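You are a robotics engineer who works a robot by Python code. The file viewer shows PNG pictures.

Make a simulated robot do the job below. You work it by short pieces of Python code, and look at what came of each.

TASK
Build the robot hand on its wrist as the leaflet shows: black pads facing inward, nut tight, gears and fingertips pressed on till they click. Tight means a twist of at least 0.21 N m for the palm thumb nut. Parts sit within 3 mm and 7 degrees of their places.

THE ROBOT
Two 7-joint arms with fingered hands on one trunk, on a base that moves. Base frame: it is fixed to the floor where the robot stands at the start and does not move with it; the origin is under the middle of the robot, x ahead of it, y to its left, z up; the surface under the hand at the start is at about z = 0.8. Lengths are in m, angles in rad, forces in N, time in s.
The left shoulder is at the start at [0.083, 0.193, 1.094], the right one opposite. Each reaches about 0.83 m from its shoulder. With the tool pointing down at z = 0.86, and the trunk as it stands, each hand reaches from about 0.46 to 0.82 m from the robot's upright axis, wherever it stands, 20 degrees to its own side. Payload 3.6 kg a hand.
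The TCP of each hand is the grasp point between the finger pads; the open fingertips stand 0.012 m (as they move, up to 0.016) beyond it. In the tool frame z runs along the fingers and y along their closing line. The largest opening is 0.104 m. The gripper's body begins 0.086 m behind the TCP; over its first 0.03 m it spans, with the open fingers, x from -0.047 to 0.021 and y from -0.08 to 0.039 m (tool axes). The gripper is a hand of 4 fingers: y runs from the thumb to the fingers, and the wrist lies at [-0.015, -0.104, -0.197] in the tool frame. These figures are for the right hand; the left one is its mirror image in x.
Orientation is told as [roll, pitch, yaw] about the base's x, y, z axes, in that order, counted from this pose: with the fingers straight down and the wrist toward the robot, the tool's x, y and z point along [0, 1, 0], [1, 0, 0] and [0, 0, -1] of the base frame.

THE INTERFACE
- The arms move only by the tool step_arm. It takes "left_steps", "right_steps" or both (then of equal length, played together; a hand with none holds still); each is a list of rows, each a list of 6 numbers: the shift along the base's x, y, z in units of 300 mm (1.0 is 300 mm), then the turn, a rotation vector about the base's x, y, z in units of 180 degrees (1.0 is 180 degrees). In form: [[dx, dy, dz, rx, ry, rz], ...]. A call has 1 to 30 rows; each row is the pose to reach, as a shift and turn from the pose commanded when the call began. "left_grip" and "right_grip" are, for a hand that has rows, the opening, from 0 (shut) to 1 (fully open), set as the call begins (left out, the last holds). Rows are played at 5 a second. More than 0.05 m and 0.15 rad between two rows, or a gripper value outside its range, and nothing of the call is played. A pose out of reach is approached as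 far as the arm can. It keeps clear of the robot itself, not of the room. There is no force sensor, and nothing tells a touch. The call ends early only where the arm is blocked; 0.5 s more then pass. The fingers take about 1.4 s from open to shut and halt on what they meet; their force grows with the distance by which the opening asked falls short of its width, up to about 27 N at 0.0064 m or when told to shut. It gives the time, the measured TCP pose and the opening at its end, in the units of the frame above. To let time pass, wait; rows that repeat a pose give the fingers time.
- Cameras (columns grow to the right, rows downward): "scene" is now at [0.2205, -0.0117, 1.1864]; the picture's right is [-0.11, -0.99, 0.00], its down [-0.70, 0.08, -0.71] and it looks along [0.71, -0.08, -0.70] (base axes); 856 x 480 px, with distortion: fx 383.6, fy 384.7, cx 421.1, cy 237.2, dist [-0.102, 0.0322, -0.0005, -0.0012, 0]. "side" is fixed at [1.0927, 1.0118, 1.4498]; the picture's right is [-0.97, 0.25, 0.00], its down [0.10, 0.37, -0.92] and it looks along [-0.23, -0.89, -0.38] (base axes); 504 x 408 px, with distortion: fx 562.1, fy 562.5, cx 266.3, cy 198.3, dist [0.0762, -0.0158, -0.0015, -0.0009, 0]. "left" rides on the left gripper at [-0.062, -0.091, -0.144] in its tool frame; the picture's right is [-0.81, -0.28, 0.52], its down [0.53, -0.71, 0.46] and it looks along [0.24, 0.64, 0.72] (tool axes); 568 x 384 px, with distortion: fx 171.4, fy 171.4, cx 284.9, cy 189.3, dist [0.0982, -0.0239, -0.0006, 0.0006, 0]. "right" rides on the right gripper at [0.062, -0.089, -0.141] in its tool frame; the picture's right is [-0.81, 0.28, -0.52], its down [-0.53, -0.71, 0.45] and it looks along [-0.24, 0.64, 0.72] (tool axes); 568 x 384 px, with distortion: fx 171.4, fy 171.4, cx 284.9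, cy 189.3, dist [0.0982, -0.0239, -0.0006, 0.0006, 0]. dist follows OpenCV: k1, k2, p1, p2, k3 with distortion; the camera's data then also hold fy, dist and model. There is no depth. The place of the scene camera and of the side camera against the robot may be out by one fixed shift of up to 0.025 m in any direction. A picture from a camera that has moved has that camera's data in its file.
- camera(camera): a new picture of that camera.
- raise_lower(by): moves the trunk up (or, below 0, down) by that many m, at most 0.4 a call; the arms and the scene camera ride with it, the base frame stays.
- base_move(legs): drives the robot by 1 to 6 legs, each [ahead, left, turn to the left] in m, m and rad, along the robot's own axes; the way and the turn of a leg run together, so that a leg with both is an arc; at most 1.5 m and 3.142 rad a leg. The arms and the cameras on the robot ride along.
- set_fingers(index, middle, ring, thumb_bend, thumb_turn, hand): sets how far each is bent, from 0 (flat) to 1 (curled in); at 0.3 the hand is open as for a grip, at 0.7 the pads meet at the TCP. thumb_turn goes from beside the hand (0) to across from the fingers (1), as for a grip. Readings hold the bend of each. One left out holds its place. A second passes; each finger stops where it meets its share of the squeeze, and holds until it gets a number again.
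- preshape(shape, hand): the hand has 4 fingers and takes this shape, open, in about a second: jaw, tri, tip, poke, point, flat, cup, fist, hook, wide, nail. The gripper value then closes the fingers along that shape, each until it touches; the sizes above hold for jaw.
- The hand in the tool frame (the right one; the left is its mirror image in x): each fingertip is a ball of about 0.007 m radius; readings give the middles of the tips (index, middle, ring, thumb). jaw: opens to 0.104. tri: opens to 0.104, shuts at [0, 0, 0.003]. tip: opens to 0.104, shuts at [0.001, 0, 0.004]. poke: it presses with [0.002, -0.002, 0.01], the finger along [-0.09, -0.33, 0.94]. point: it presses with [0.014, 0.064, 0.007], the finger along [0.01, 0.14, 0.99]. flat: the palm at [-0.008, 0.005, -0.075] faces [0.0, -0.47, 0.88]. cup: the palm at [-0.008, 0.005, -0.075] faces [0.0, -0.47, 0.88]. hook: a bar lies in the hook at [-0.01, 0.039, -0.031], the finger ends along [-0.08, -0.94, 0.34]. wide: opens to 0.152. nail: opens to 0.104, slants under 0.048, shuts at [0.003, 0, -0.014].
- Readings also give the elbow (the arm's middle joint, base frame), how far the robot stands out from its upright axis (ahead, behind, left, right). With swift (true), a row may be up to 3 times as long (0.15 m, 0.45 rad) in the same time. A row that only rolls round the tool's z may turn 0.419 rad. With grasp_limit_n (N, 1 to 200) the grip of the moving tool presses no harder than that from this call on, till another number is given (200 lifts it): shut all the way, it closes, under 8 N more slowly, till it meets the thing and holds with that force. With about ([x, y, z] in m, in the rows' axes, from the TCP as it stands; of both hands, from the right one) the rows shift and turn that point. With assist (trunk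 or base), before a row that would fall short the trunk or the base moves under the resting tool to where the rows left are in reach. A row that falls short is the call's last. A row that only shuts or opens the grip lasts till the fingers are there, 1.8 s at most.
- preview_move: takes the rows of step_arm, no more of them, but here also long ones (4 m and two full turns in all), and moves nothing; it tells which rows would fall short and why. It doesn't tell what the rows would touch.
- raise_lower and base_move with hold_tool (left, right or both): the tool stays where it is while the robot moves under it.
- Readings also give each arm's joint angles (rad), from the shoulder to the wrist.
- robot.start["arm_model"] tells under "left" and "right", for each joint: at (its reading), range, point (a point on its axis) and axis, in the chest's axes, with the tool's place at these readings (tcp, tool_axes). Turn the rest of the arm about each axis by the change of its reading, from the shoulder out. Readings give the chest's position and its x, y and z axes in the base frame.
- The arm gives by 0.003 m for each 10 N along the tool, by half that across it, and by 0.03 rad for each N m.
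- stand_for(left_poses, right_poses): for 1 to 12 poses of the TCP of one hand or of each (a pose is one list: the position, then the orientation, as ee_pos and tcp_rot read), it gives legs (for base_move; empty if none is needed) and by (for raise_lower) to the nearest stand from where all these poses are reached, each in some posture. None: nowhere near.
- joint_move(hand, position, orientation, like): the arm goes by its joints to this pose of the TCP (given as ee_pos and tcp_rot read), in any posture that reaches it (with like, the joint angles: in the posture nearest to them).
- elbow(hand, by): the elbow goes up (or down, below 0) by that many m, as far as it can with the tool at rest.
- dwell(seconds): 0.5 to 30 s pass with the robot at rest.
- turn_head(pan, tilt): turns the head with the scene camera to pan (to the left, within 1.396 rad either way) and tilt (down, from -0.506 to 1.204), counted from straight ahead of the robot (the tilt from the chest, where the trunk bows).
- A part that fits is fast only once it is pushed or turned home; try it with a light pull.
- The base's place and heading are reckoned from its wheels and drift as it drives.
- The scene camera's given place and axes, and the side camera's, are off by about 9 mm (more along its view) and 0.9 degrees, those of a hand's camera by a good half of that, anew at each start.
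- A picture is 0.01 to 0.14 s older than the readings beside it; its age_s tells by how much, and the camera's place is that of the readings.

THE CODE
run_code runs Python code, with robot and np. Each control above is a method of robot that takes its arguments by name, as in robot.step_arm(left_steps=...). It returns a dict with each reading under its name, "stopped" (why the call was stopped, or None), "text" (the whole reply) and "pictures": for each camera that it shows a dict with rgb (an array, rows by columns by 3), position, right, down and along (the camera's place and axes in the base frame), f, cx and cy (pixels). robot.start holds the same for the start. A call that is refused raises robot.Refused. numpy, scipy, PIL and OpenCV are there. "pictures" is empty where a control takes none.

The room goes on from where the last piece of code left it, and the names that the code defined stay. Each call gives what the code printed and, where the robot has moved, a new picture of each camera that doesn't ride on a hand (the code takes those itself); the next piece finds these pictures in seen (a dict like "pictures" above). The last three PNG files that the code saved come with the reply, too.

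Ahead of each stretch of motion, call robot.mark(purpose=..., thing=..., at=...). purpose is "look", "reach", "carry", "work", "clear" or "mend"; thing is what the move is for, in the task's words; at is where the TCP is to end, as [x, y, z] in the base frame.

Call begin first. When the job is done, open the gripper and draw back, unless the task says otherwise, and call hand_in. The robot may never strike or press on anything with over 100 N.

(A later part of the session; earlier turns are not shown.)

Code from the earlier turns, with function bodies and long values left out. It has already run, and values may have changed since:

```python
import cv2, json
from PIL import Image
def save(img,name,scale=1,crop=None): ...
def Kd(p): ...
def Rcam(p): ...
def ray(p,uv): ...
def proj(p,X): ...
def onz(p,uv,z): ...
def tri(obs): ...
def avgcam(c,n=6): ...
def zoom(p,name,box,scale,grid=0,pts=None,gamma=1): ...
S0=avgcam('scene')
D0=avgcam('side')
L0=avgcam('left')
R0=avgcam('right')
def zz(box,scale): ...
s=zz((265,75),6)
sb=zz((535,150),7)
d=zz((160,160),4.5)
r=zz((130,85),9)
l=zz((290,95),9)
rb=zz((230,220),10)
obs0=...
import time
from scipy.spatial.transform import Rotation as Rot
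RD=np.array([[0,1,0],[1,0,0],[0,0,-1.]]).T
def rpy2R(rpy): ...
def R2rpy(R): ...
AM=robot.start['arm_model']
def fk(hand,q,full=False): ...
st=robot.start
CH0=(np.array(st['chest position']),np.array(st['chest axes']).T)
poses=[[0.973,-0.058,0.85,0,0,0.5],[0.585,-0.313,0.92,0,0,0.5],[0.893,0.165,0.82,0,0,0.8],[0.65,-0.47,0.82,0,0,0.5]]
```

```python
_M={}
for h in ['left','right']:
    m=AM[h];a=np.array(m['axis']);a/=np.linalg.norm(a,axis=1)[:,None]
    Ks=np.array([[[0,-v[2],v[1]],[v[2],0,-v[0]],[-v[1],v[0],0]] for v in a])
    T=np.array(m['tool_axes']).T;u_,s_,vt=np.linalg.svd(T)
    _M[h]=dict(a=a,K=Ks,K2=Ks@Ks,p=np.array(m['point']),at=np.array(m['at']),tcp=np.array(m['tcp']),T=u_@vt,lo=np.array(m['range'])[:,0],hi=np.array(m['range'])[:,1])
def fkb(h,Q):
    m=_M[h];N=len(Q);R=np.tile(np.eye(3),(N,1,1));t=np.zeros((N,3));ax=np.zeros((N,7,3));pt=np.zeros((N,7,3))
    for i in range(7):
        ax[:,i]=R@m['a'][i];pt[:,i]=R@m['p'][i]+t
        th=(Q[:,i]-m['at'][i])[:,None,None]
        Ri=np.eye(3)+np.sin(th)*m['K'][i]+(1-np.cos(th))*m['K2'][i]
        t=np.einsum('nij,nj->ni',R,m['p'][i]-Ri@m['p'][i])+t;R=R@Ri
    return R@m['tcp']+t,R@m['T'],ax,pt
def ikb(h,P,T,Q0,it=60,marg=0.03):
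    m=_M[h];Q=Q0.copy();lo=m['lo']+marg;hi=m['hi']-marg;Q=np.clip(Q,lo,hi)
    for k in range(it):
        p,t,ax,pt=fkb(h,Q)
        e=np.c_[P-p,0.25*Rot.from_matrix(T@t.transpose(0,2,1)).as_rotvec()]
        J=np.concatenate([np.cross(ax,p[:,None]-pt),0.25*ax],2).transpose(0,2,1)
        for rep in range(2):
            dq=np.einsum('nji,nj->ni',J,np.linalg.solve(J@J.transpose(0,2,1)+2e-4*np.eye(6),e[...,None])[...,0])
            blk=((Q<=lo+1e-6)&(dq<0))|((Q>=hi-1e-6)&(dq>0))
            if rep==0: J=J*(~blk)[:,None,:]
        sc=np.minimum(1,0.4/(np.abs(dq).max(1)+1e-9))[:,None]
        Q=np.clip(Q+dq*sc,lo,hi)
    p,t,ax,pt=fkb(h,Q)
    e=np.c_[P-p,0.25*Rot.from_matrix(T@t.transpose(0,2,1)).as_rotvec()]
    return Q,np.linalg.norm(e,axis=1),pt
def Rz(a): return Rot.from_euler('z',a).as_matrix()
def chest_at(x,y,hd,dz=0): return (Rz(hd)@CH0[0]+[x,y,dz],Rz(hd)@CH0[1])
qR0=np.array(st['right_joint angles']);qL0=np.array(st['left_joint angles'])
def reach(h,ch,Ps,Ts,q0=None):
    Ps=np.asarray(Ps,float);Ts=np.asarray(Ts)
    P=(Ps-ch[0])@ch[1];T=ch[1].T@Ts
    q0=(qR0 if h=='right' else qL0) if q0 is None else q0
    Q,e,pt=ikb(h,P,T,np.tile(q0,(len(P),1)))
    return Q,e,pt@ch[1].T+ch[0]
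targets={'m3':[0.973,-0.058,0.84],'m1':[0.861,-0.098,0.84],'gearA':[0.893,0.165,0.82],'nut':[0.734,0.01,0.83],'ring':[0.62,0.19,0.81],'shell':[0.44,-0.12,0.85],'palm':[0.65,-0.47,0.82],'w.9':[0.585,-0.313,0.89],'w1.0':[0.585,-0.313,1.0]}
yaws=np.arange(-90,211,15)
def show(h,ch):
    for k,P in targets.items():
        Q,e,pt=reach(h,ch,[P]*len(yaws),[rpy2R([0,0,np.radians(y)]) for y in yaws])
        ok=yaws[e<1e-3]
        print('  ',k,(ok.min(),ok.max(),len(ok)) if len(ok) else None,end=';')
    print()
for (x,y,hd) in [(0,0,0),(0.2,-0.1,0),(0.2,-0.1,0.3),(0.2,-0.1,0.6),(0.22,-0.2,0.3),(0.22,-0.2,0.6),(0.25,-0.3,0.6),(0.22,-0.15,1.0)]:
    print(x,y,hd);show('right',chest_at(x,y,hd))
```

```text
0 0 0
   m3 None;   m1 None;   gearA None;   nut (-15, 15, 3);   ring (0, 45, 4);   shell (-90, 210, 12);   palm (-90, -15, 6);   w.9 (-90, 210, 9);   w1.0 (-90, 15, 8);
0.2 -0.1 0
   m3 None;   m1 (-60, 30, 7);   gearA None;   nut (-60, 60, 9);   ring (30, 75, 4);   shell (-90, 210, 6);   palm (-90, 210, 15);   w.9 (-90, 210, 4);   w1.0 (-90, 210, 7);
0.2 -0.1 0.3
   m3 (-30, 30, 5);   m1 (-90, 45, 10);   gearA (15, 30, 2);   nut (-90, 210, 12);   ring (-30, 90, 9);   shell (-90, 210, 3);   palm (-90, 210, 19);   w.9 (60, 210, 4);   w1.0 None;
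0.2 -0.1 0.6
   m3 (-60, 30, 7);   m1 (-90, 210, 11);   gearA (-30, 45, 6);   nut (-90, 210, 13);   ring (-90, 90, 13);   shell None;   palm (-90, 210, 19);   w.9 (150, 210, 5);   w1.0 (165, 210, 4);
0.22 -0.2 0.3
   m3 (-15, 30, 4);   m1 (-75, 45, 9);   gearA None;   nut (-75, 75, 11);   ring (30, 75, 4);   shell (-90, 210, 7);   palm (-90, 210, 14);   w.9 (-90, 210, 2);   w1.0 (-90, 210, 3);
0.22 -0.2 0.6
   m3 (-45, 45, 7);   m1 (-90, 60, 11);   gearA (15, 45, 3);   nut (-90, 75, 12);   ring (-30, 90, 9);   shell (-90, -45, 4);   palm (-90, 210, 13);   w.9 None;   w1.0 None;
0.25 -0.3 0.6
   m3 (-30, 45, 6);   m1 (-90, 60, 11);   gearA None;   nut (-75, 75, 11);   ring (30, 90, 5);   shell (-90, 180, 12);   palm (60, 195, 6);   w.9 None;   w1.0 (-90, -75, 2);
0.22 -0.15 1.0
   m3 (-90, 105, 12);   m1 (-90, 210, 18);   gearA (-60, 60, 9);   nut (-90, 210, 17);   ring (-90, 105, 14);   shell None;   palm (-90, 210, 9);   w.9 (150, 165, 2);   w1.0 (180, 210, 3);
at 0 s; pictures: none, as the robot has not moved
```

```python
def rotm(a,th):
    th=np.asarray(th)[...,None,None];K=np.array([[0,-a[2],a[1]],[a[2],0,-a[0]],[-a[1],a[0],0]])
    return np.eye(3)+np.sin(th)*K+(1-np.cos(th))*(K@K)
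def sub1(a,u,v):
    u=u-(u@a)[...,None]*a;v=v-(v@a)[...,None]*a
    return np.arctan2(np.cross(u,v)@a,(u*v).sum(-1))
def dec3(R,a1,a2,a3,sg):
    c=(R@a3)@a1;A=a1@a3;B=a1@np.cross(a2,a3);ph=np.arctan2(B,A)
    b=ph+sg*np.arccos(np.clip(c/np.hypot(A,B),-1,1));R2=rotm(a2,b)
    a=sub1(a1,R2@a3,R@a3)
    R3=np.swapaxes(rotm(a1,a)@R2,-1,-2)@R
    cc=sub1(a3,np.broadcast_to(a2,R3.shape[:-1]),R3@a2)
    return np.stack([a,b,cc],-1)
SW=np.radians(np.arange(0,360,4.))
def ikall(h,ch,Pw,Tw):
    m=_M[h];P=(np.asarray(Pw)-ch[0])@ch[1];T=ch[1].T@Tw
    S=m['p'][1];W0=m['p'][5];Rt=T@m['T'].T;W=P+Rt@(W0-m['tcp'])
    q4=np.linspace(m['lo'][3],m['hi'][3],200);W4=rotm(m['a'][3],q4-m['at'][3])@(W0-m['p'][3])+m['p'][3]-S
    L=np.linalg.norm(W4,axis=1);i0=L.argmax();dist=np.linalg.norm(W-S)
    if dist>L[i0] or dist<L[-1]: return np.zeros((0,7)),np.zeros(0),np.zeros((0,3)),dist
    q=np.interp(dist,L[i0:][::-1],q4[i0:][::-1]);R4=rotm(m['a'][3],q-m['at'][3]);w=R4@(W0-m['p'][3])+m['p'][3]-S
    n=(W-S)/dist;w=w/np.linalg.norm(w);ax=np.cross(w,n);R0=rotm(ax/np.linalg.norm(ax),np.arctan2(np.linalg.norm(ax),w@n))
    Ru=rotm(n,SW)@R0;Rw=np.swapaxes(Ru@R4,-1,-2)@Rt
    E=((Ru@(m['p'][3]-S))+S)@ch[1].T+ch[0]
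    out=[];Es=[]
    for s1 in (1,-1):
        u=dec3(Ru,*m['a'][:3],s1)
        for s2 in (1,-1):
            v=dec3(Rw,*m['a'][4:],s2)
            Q=np.c_[u,np.full(len(SW),q-m['at'][3]),v]+m['at'];mid=(m['lo']+m['hi'])/2
            Q=(Q-mid+np.pi)%(2*np.pi)-np.pi+mid;out.append(Q);Es.append(E)
    Q=np.vstack(out);E=np.vstack(Es);mg=np.minimum(Q-m['lo'],m['hi']-Q).min(1)
    ok=mg>0
    return Q[ok],mg[ok],E[ok],dist
Q,mg,E,dist=ikall('right',CH0,st['right_ee_pos'],rpy2R(st['right_tcp_rot']));print(Q[np.abs(Q-qR0).sum(1).argmin()],dist,len(Q))
yaws=np.arange(-120,240,15)
def yawstr(h,ch,P,tilt=None,branch=None):
    o=''
    for y in yaws:
        T=rpy2R([0,0,np.radians(y)])
        if tilt is not None: T=T@tilt
        Q,mg,E,dist=ikall(h,ch,P,T)
        sgn=-1 if h=='right' else 1
        el=(E-ch[0])@ch[1]
        k=(mg>0.04)&(sgn*el[:,1]>0.13)&(E[:,2]>0.92)&(dist<0.592)
        a=(k&(Q[:,5]>0)).any();b=(k&(Q[:,5]<0)).any()
        o+=('#' if a and b else '+' if a else '-' if b else '.')+('|' if y%90==75 else '')
    return o
def show(h,ch):
    for k,P in targets.items(): print('  %6s'%k,yawstr(h,ch,P))
print('bars before -90,0,90,180')
for a in [(0,0,0,0),(0.2,-0.1,0.3,0),(0.2,-0.1,0.6,0),(0.22,-0.15,1.0,0),(0.22,-0.15,0.6,0.08)]:
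    print(a);show('right',chest_at(*a))
```

```text
[ 2.2687  0.721  -0.8444  1.6703 -1.9449  1.9402 -2.407 ] 0.4461974647132343 64
bars before -90,0,90,180
(0, 0, 0, 0)
      m3 ..|......|......|......|....
      m1 ..|......|......|......|....
   gearA ..|......|......|......|....
     nut ..|.....#|###...|......|....
    ring ..|......|......|......|....
   shell #+|######|####-#|######|####
    palm ..|######|##....|......|....
     w.9 ##|######|######|##....|..##
    w1.0 ##|######|######|#.....|...#
(0.2, -0.1, 0.3, 0)
      m3 ..|.....#|####..|......|....
      m1 ..|######|######|##....|....
   gearA ..|......|......|......|....
     nut ++|######|#####-|######|####
    ring ..|......|.#####|#####.|....
   shell ##|#.....|......|......|####
    palm ##|######|######|######|####
     w.9 ##|......|....##|######|####
    w1.0 +#|#.....|....##|######|####
(0.2, -0.1, 0.6, 0)
      m3 ..|..####|######|......|....
      m1 ##|######|######|#####.|...#
   gearA ..|.....#|######|......|....
     nut #+|+#####|######|######|####
    ring #.|.+####|######|######|####
   shell ..|......|......|......|....
    palm ##|######|######|######|####
     w.9 ..|......|....##|######|####
    w1.0 #.|......|...###|######|####
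(0.22, -0.15, 1.0, 0)
      m3 ..|######|######|##....|....
      m1 ##|######|######|######|####
   gearA ..|...###|######|##....|....
     nut ##|#++###|######|######|####
    ring ##|#++###|######|######|####
   shell ..|......|......|......|....
    palm ##|######|######|######|####
     w.9 ..|......|....##|######|##..
    w1.0 ..|......|...###|######|###.
(0.22, -0.15, 0.6, 0.08)
      m3 ..|...###|######|......|....
      m1 ##|######|######|#####.|....
   gearA ..|......|#####.|......|....
     nut #+|+#####|######|######|####
    ring ..|.....#|######|######|....
   shell ##|###...|......|......|.###
    palm ##|######|######|######|####
     w.9 ..|......|......|######|####
    w1.0 ..|......|......|######|####
at 0 s; pictures: none, as the robot has not moved
```

```python
robot.mark(purpose='look',thing='room for the base at the table',at=st['right_ee_pos'])
r=robot.turn_head(pan=0.0,tilt=1.2)
print(r['text'])
S1=avgcam('scene',4)
print({k:v for k,v in S1.items() if k!='rgb'})
zoom(S1,'a.png',(0,0,856,480),1.6,50,gamma=0.7)
```

```text
t: 1.3
left_ee_pos: [0.5114, 0.1795, 1.1529]
left_tcp_rot: [0.0, -0.001, 0.0]
left_grip_width: 0.1037
left_shape: jaw
left_bend: [0.3, 0.3, 0.3, 0.3, 0.97]
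left_fingertips: [[-0.0062, 0.0584, 0.0038], [0.0108, 0.0596, 0.0042], [0.0282, 0.0609, 0.0002], [-0.0001, -0.0582, 0.0018]]
left_joint angles: [2.276, 0.726, -0.834, 1.833, 1.271, -2.011, 0.897]
left_elbow: [0.3267, 0.3843, 1.1484]
right_ee_pos: [0.5515, -0.2047, 1.1557]
right_tcp_rot: [0.002, -0.002, 0.002]
right_grip_width: 0.1036
right_shape: jaw
right_bend: [0.3, 0.3, 0.3, 0.3, 0.97]
right_fingertips: [[0.0065, 0.0579, 0.004], [-0.0108, 0.059, 0.0038], [-0.0277, 0.0596, 0.0001], [0.0008, -0.0594, 0.0019]]
right_joint angles: [2.276, 0.714, -0.85, 1.656, -1.948, 1.941, -2.414]
right_elbow: [0.3264, -0.3796, 1.1475]
trunk travel left (down, up): [-0.325, 0.211]
robot x, y, heading: [0.0026, 0.0005, -0.0]
stands out: [0.629, 0.279, 0.462, 0.46]
chest position: [0.0667, -0.0004, 1.1057]
chest axes: [[0.8388, 0.0, -0.5444], [0.0, 1.0, 0.0], [0.5444, 0.0, 0.8388]]
head pan, tilt: [0.002, 1.201]
{'position': array([0.1822, 0.0001, 1.1484]), 'right': array([ 0.0017, -1.    ,  0.    ]), 'down': array([-0.9322, -0.0016, -0.362 ]), 'along': array([ 0.362 ,  0.0006, -0.9322]), 'f': 383.6, 'cx': 421.1, 'cy': 237.2, 'fy': 384.7, 'dist': array([-0.102 ,  0.0322, -0.0005, -0.0012,  0.    ]), 'model': 'radial', 'age_s': 0.047}
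at 1 s; pictures: scene, side, a.png
```

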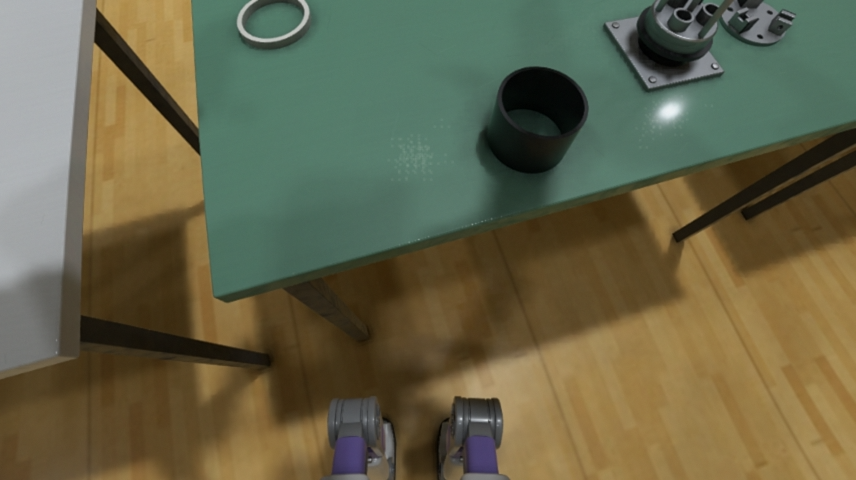

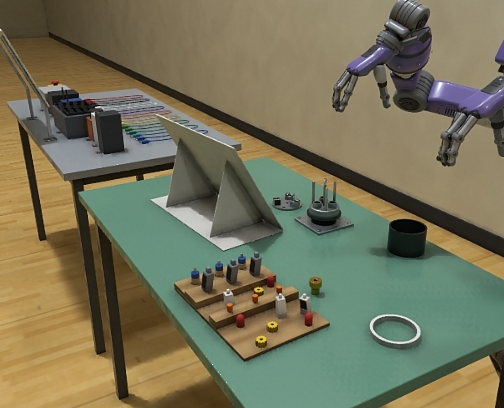

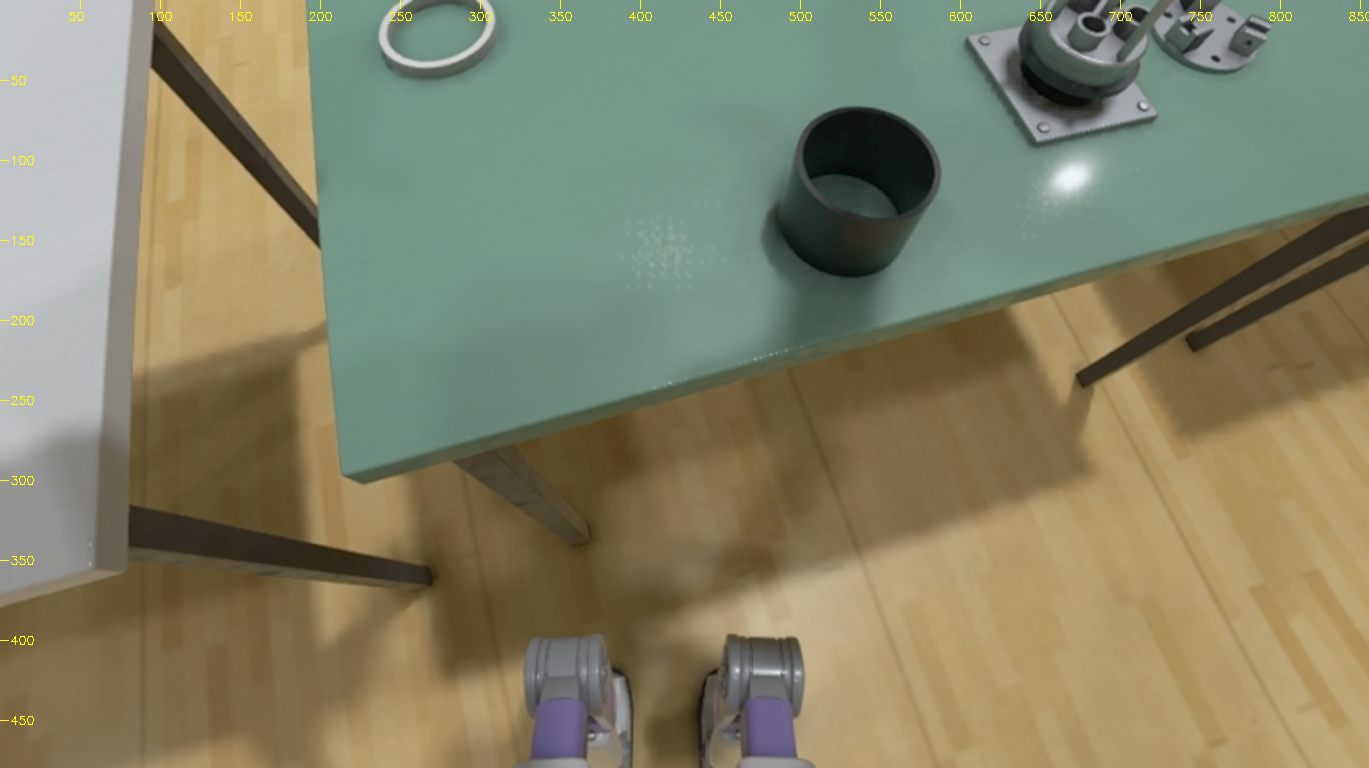

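```python
SW=np.radians(np.arange(0,360,8.))
def feas(h,ch,P,T,mgn=0.05):
    Q,mg,E,dist=ikall(h,ch,P,T)
    if not len(Q) or dist>0.594: return False,False
    sgn=-1 if h=='right' else 1
    el=(E-ch[0])@ch[1]
    k=(mg>mgn)&((sgn*el[:,1]>0.15)|(el[:,0]>0.2))&(E[:,2]>0.93)
    return (k&(Q[:,5]>0)).any(),(k&(Q[:,5]<0)).any()
ys=np.radians(np.arange(0,360,20));Ts=[rpy2R([0,0,y]) for y in ys]
def cov(h,ch,P): return sum(any(feas(h,ch,P,T)) for T in Ts)*20
res=[]
t0=time.time()
un=np.array([.961,.275]);vn=np.array([-.275,.961])
for h in ['left','right']:
  for u in [0.1,0.15,0.2]:
    for v in [-0.1,-0.17,-0.24,-0.31,-0.38]:
      for hd in ([-0.5,-0.25,0,0.25] if h=='left' else [0.25,0.5,0.75]):
        x,y=u*un+v*vn;ch=chest_at(x,y,hd)
        a=cov(h,ch,targets['m3'])
        if a<40: continue
        c=[a]+[cov(h,ch,targets[k]) for k in ['gearA','w.9','w1.0']]
        res.append((h,u,v,hd,round(x,3),round(y,3),c))
res.sort(key=lambda r:-min(r[6][2],r[6][3])-0.5*min(r[6][0],120)-0.3*min(r[6][1],60))
for r_ in res[:30]: print(r_)
print(time.time()-t0)
```

```text
('left', 0.15, -0.17, -0.5, 0.191, -0.122, [140, 200, 360, 360])
('left', 0.2, -0.17, -0.5, 0.239, -0.108, [180, 260, 360, 360])
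('left', 0.1, -0.17, -0.5, 0.143, -0.136, [80, 140, 360, 360])
('left', 0.1, -0.24, -0.25, 0.162, -0.203, [60, 120, 360, 360])
('left', 0.1, -0.24, -0.5, 0.162, -0.203, [120, 160, 320, 360])
('left', 0.15, -0.24, -0.25, 0.21, -0.189, [120, 160, 360, 320])
('left', 0.1, -0.31, -0.25, 0.181, -0.27, [80, 120, 320, 360])
('left', 0.15, -0.24, -0.5, 0.21, -0.189, [160, 200, 280, 300])
('left', 0.15, -0.31, -0.25, 0.229, -0.257, [160, 160, 260, 300])
('left', 0.15, -0.31, 0, 0.229, -0.257, [80, 120, 360, 280])
('left', 0.15, -0.38, 0, 0.249, -0.324, [120, 120, 260, 280])
('left', 0.2, -0.24, -0.5, 0.258, -0.176, [220, 260, 260, 280])
('left', 0.2, -0.24, -0.25, 0.258, -0.176, [180, 240, 360, 260])
('left', 0.2, -0.31, 0, 0.277, -0.243, [160, 200, 300, 260])
('left', 0.15, -0.1, -0.5, 0.172, -0.055, [100, 200, 360, 260])
('right', 0.1, -0.1, 0.75, 0.124, -0.069, [100, 100, 260, 300])
('left', 0.1, -0.31, -0.5, 0.181, -0.27, [120, 140, 240, 260])
('left', 0.2, -0.1, -0.5, 0.22, -0.041, [160, 260, 360, 240])
('left', 0.2, -0.31, -0.25, 0.277, -0.243, [200, 220, 240, 260])
('left', 0.2, -0.38, 0, 0.297, -0.31, [160, 180, 240, 260])
('right', 0.15, -0.1, 0.75, 0.172, -0.055, [140, 140, 240, 260])
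('left', 0.1, -0.38, -0.25, 0.201, -0.338, [100, 100, 240, 260])
('left', 0.15, -0.17, -0.25, 0.191, -0.122, [100, 180, 360, 240])
('left', 0.15, -0.31, -0.5, 0.229, -0.257, [180, 180, 220, 240])
('left', 0.15, -0.38, 0.25, 0.249, -0.324, [40, 80, 360, 260])
('left', 0.2, -0.17, -0.25, 0.239, -0.108, [140, 220, 360, 220])
('right', 0.15, -0.1, 0.5, 0.172, -0.055, [100, 100, 220, 260])
('left', 0.15, -0.38, -0.25, 0.249, -0.324, [160, 140, 200, 240])
('left', 0.2, -0.24, 0, 0.258, -0.176, [120, 180, 280, 200])
('left', 0.2, -0.31, -0.5, 0.277, -0.243, [240, 220, 200, 220])
8.999605894088745
at 1 s; pictures: none, as the robot has not moved
```

```python
targets['w1.05']=[0.585,-0.313,1.05];targets['pin3']=[0.93,0.08,0.84];targets['dist']=[0.78,0.10,0.84]
def yawstr(h,ch,P,tilt=None):
    o=''
    for y in np.arange(-180,180,15):
        T=rpy2R([0,0,np.radians(y)])
        if tilt is not None: T=T@tilt
        a,b=feas(h,ch,P,T)
        o+=('#' if a and b else '+' if a else '-' if b else '.')+('|' if y%90==75 else '')
    return o
Ry=lambda a: Rot.from_euler('y',a).as_matrix()
Rx=lambda a: Rot.from_euler('x',a).as_matrix()
print('         -180   -90    0      90')
for a in [(0.185,-0.16,-0.4),(0.17,-0.16,-0.5),(0.2,-0.13,-0.6),(0.19,-0.19,-0.3)]:
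    ch=chest_at(*a);print(a)
    for k,P in targets.items(): print('  %6s'%k,yawstr('left',ch,P), yawstr('right',ch,P) if k in('shell','palm','w.9','w1.0') else '')
    for k,P in [('pin3',targets['pin3']),('w.92',[0.585,-0.313,0.925])]:
        print('  %6s'%k,yawstr('left',ch,P,Ry(np.pi/4)),yawstr('left',ch,P,Ry(-np.pi/4)))
print(tri([(S0,[525,-0]),(D0,[236,160])]))
```

```text
-180   -90    0      90
(0.185, -0.16, -0.4)
      m3 ......|...###|#####.|......| 
      m1 ....##|######|######|##....| 
   gearA ......|..####|######|##....| 
     nut ######|######|######|##+###| 
    ring ######|######|######|######| 
   shell ......|......|......|...##.| ##....|......|######|######|
    palm ..####|######|####..|......| #+####|######|##-###|######|
     w.9 ######|######|####++|######| ####++|######|######|######|
    w1.0 ######|######|#####+|+#####| ##...#|######|######|######|
   w1.05 ######|######|####..|..####| 
    pin3 ......|..####|######|#.....| 
    dist ######|######|######|######| 
    pin3 .....#|######|###...|......| ......|......|######|####..|
    w.92 ####..|..###.|......|.++###| ..####|#####.|...##.|......|
(0.17, -0.16, -0.5)
      m3 ......|...###|#####.|......| 
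      m1 ....##|######|######|###...| 
   gearA ......|...###|######|##....| 
     nut ######|######|######|######| 
    ring ######|######|######|######| 
   shell ......|......|......|......| ......|......|######|-#####|
    palm ..####|######|#####.|......| ..####|######|######|##....|
     w.9 ######|######|#####+|######| ###++#|######|######|######|
    w1.0 ######|######|#####+|+#####| ......|.#####|######|######|
   w1.05 ######|######|####..|..####| 
    pin3 ......|...###|######|#.....| 
    dist ######|######|######|######| 
    pin3 .....#|######|###...|......| ......|......|######|####..|
    w.92 ####..|..####|#.....|.#+###| .+####|#####.|...###|......|
(0.2, -0.13, -0.6)
      m3 ......|.#####|######|......| 
      m1 ..####|######|######|#####.| 
   gearA ......|.#####|######|####..| 
     nut ######|######|######|#+####| 
    ring ######|######|#.....|######| 
   shell ......|......|......|......| #.....|......|##.###|-#####|
    palm .#####|######|#####.|......| ..####|######|######|##....|
     w.9 #####-|###.##|####+#|######| ###++#|######|######|######|
    w1.0 ######|######|####++|######| ......|.#####|######|#####.|
   w1.05 ######|######|####..|.#####| 
    pin3 ......|.#####|######|##....| 
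    dist ######|######|######|######| 
    pin3 ....##|######|####..|......| ......|.....#|######|#####.|
    w.92 ###...|..####|......|######| ######|####..|...###|....##|
(0.19, -0.19, -0.3)
      m3 ......|...###|####..|......| 
      m1 .....#|######|######|##....| 
   gearA ......|...###|######|##....| 
     nut ######|######|######|##+###| 
    ring ######|######|######|######| 
   shell ......|......|......|......| ##....|......|.#####|######|
    palm ..####|######|###...|......| ##++##|######|######|######|
     w.9 ######|######|####++|######| #####+|+#####|####-#|######|
    w1.0 ######|######|#####+|+#####| ###++#|######|####-#|######|
   w1.05 ######|######|#####.|.+.###| 
    pin3 ......|...###|######|#.....| 
    dist ######|######|######|######| 
    pin3 .....#|######|###...|......| ......|......|######|####..|
    w.92 ####..|..##..|......|.++###| .+####|#####.|...#..|......|
(array([ 0.8428, -0.2325,  1.0386]), [array([-4. ,  9.2]), array([-1. , -5.6])])
at 1 s; pictures: none, as the robot has not moved
```

```python
robot.mark(purpose='reach',thing='stand at the table within reach of wrist and parts',at=[0.72,-0.21,1.153])
r=robot.base_move(legs=[[0.2,-0.14,-0.42]])
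print(r['stopped'],r['robot x, y, heading'],r['chest position'],r['left_ee_pos'],r['right_ee_pos'])
x,y,hd=r['robot x, y, heading']
hp=np.array([x,y])+0.2*np.array([np.cos(hd),np.sin(hd)])
dv=np.array([0.76,-0.42])-hp
robot.mark(purpose='look',thing='leaflet',at=r['left_ee_pos'])
r=robot.turn_head(pan=float(np.arctan2(dv[1],dv[0])-hd),tilt=0.62)
S2=avgcam('scene',8);R2=avgcam('right');L2=avgcam('left');st2=r
print(r['head pan, tilt'],{k:v for k,v in S2.items() if k!='rgb'})
zoom(R2,'a.png',(0,0,568,384),2)
zoom(L2,'b.png',(0,0,568,384),2)
```

```text
None [0.1673, -0.1779, -0.412] [0.2264, -0.2075, 1.1055] [0.7067, -0.2195, 1.1523] [0.5929, -0.5882, 1.157]
[0.035, 0.62] {'position': array([ 0.3803, -0.2696,  1.2046]), 'right': array([-0.3658, -0.9307,  0.    ]), 'down': array([-0.5405,  0.2124, -0.8141]), 'along': array([ 0.7577, -0.2978, -0.5807]), 'f': 383.6, 'cx': 421.1, 'cy': 237.2, 'fy': 384.7, 'dist': array([-0.102 ,  0.0322, -0.0005, -0.0012,  0.    ]), 'model': 'radial', 'age_s': 0.029}
at 5 s; pictures: scene, side, a.png, b.png
```

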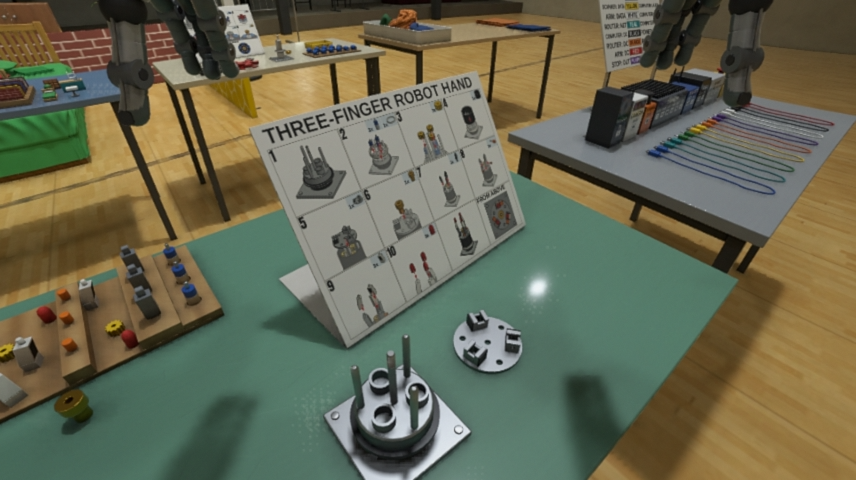

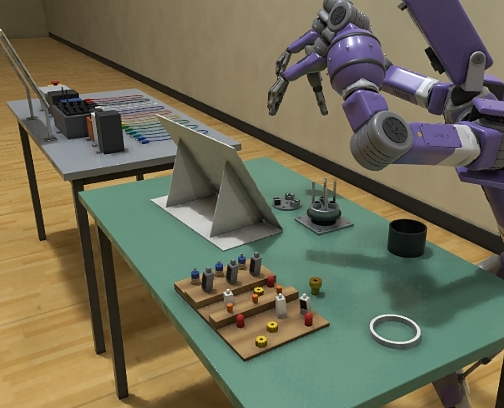

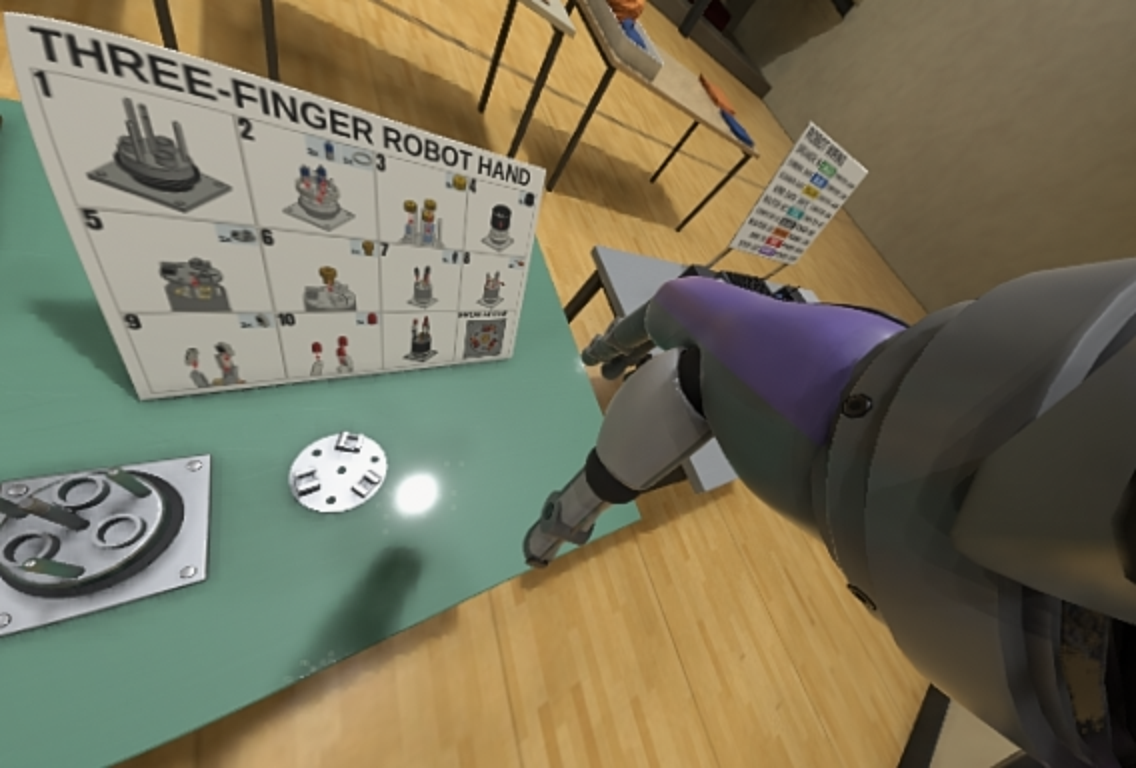

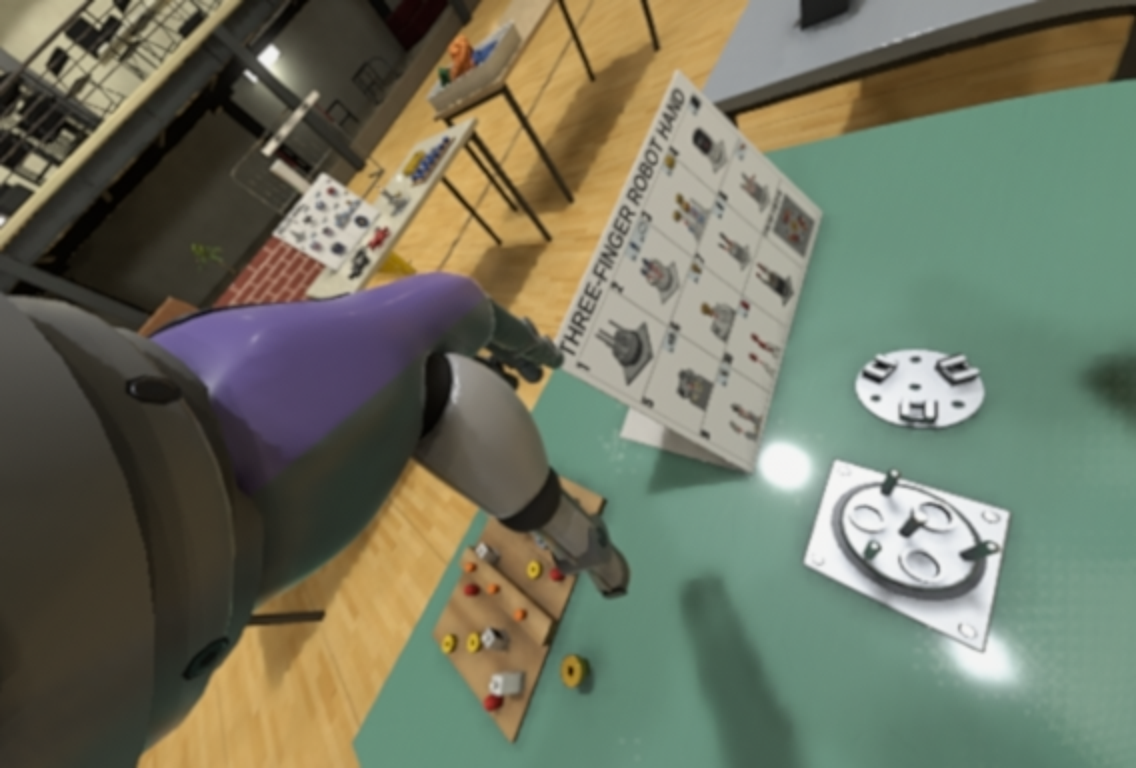

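```python
def rectify(p,corners,W,H):
    K,dd=Kd(p)
    x=cv2.undistortPointsIter(np.array(corners,float).reshape(-1,1,2),K,dd,None,None,(3,50,1e-9)).reshape(-1,2)
    Hm=cv2.getPerspectiveTransform(np.float32([[0,0],[W,0],[W,H],[0,H]]),np.float32(x))
    g=np.stack(np.meshgrid(np.arange(W),np.arange(H)),-1).reshape(-1,2).astype(float)
    q=np.c_[g,np.ones(len(g))]@Hm.T;q=q[:,:2]/q[:,2:]
    uv=distort(p,q).reshape(H,W,2).astype(np.float32)
    return cv2.remap(p['rgb'],uv[...,0],uv[...,1],cv2.INTER_CUBIC)
def distort(p,q):
    k1,k2,p1,p2,k3=p['dist'];x=q[...,0];y=q[...,1];r2=x*x+y*y;f=1+k1*r2+k2*r2*r2
    return np.stack([p['f']*(x*f+2*p1*x*y+p2*(r2+2*x*x))+p['cx'],p['fy']*(y*f+p1*(r2+2*y*y)+2*p2*x*y)+p['cy']],-1)
a=rectify(S2,[[250,127],[479,71],[526,225],[349,347]],1500,1120)
a=cv2.addWeighted(a,1.8,cv2.GaussianBlur(a,(0,0),5),-0.6,0)
Image.fromarray(a).save('a.png')
zoom(S2,'b.png',(320,300,530,480),6,10)
zoom(R2,'c.png',(0,205,210,325),6,10)
```

```text
at 5 s; pictures: a.png, b.png, c.png
```

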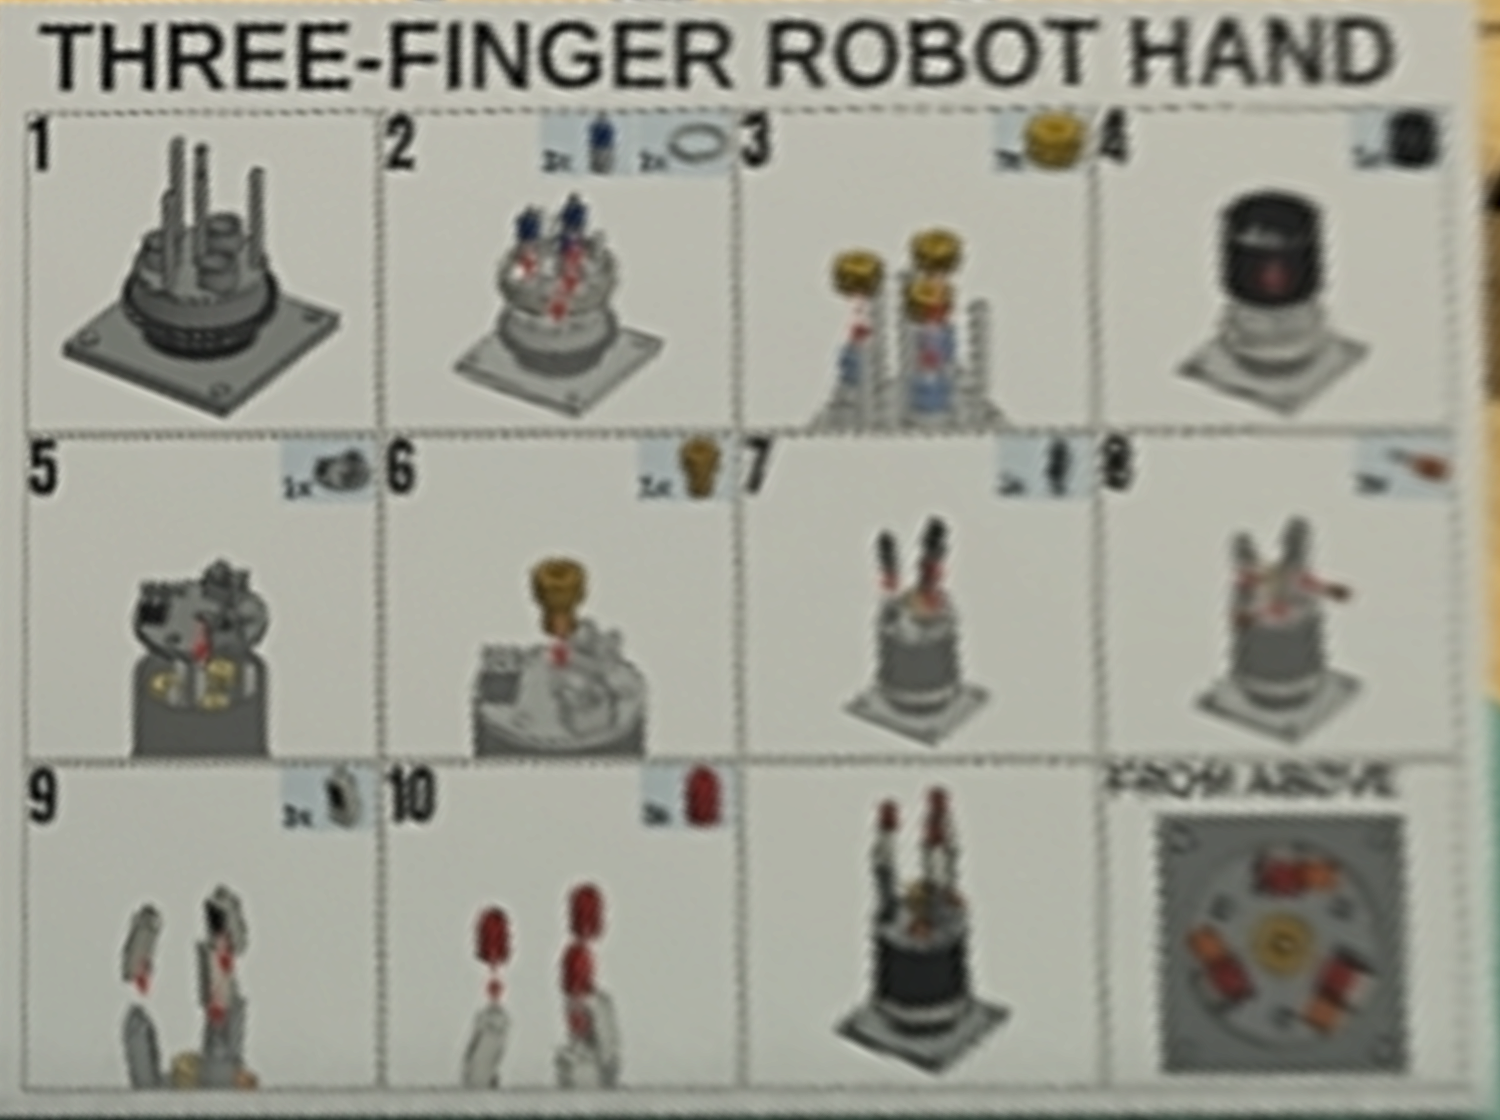

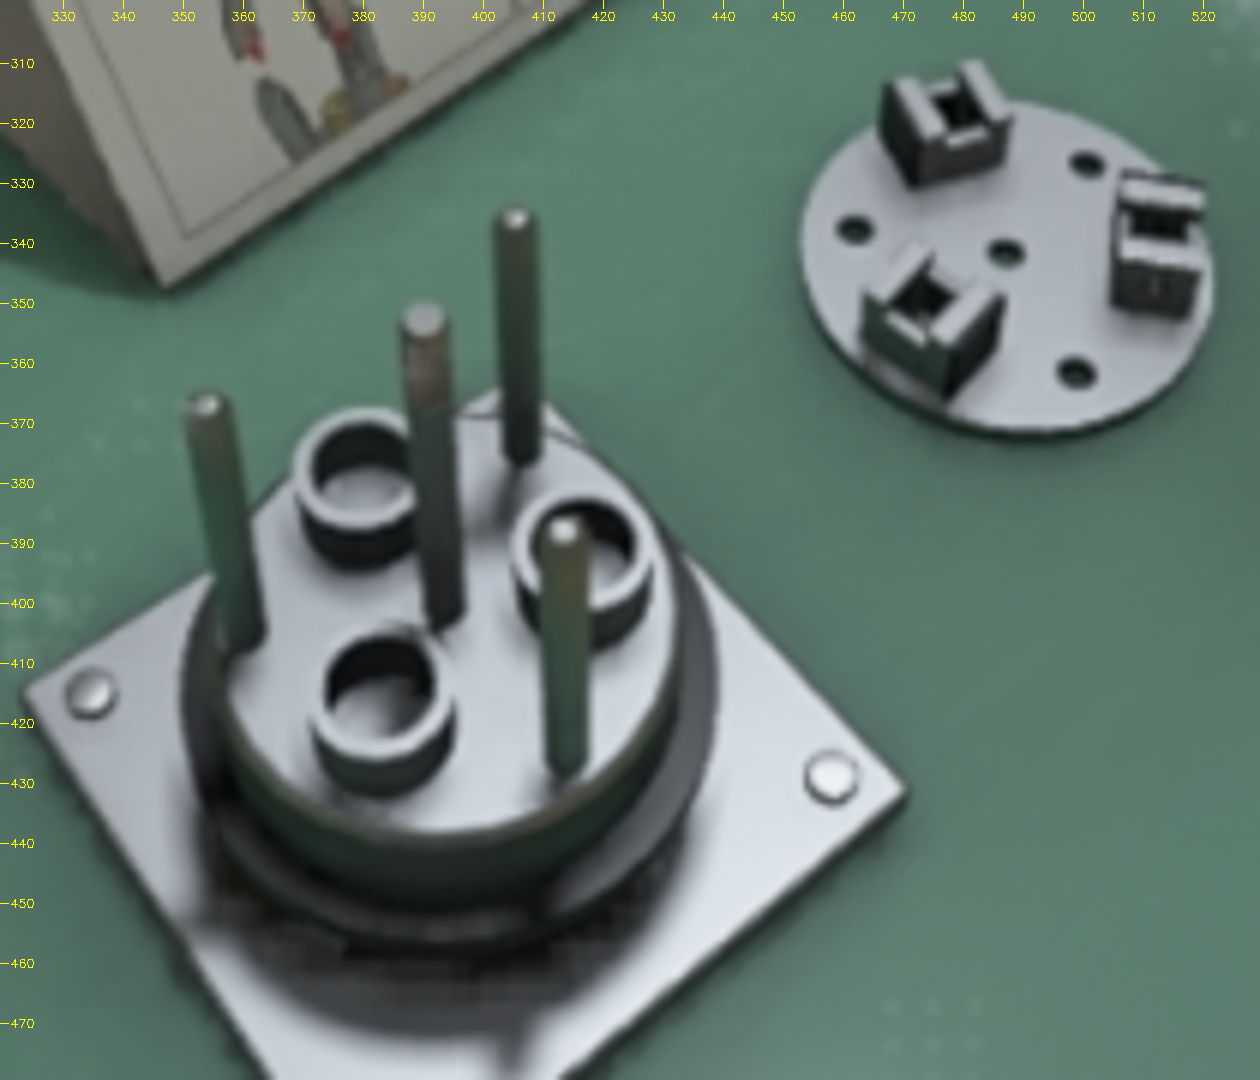

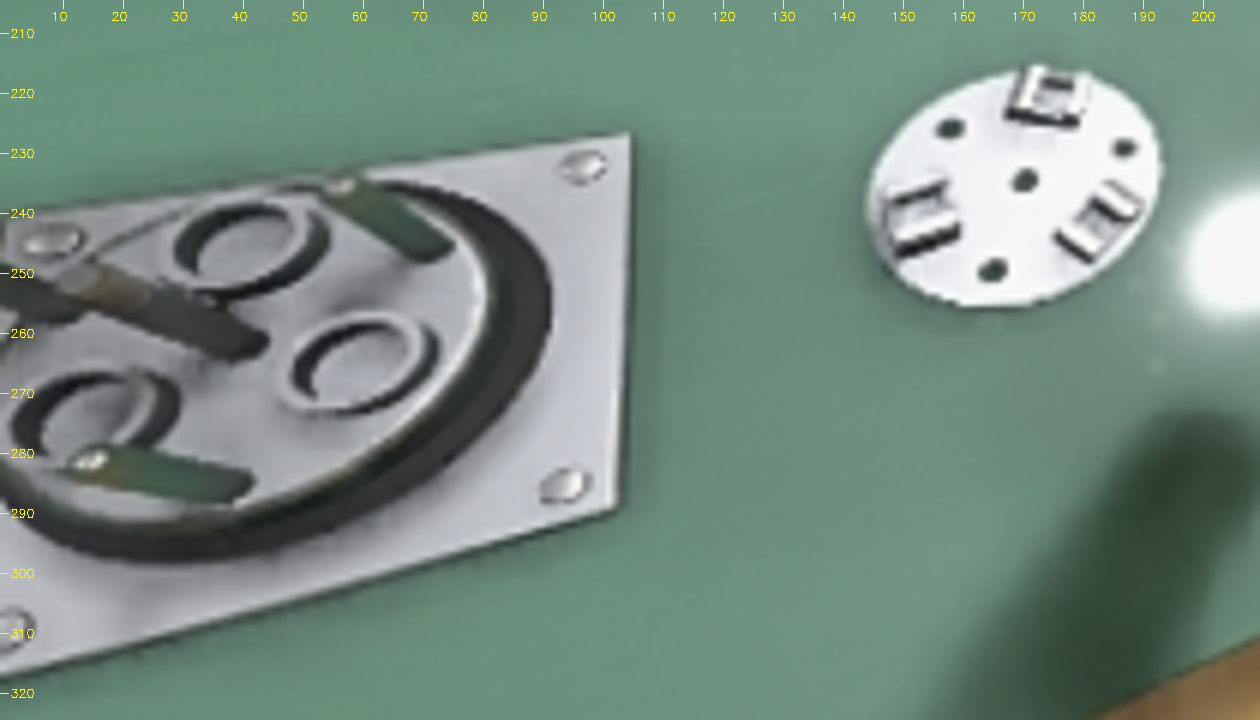

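```python
zoom(L2,'a.png',(395,165,515,330),7,10)
zoom(S2,'b.png',(0,235,230,430),5.5,10)
zoom(L2,'c.png',(205,230,315,380),7,10)
```

```text
at 5 s; pictures: a.png, b.png, c.png
```

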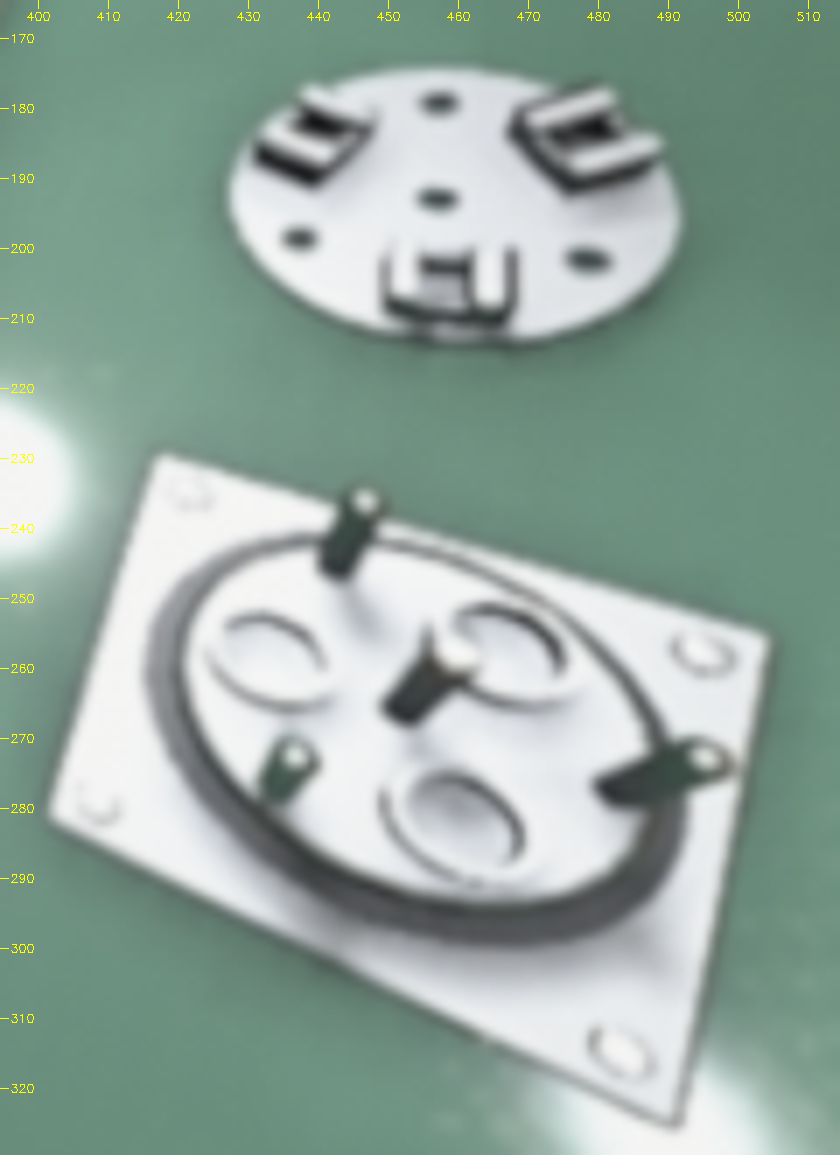

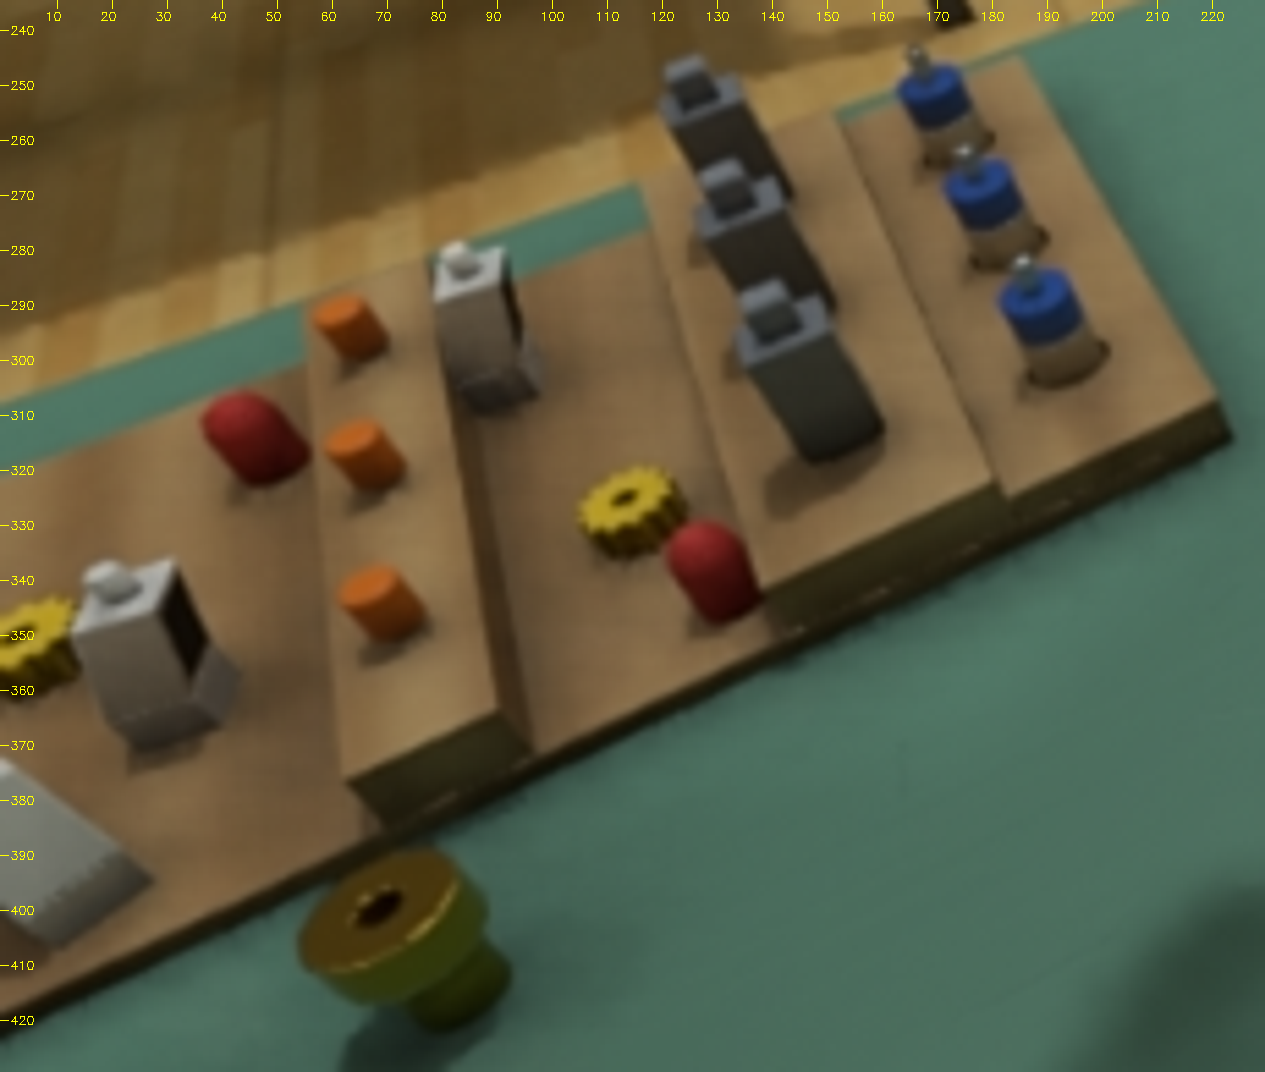

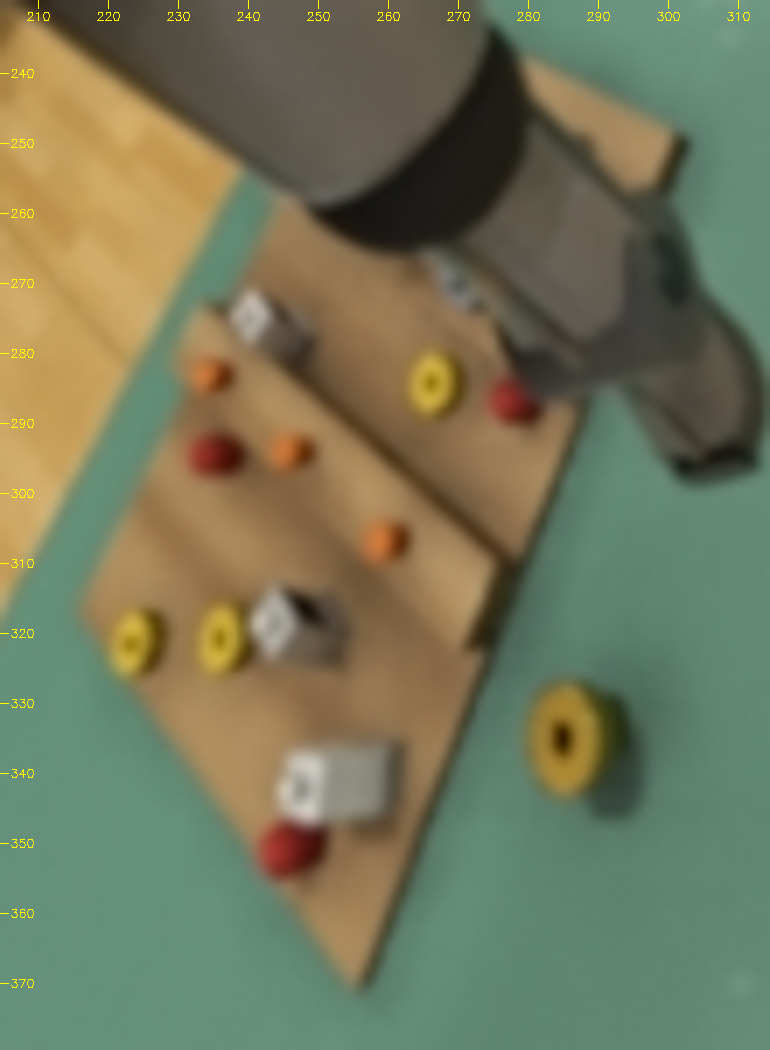

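```python
zoom(S1,'a.png',(595,0,805,100),6,10)
zoom(S2,'b.png',(235,55,545,360),3.5,20)
zoom(R2,'c.png',(0,0,290,215),4,20)
```

```text
at 5 s; pictures: a.png, b.png, c.png
```

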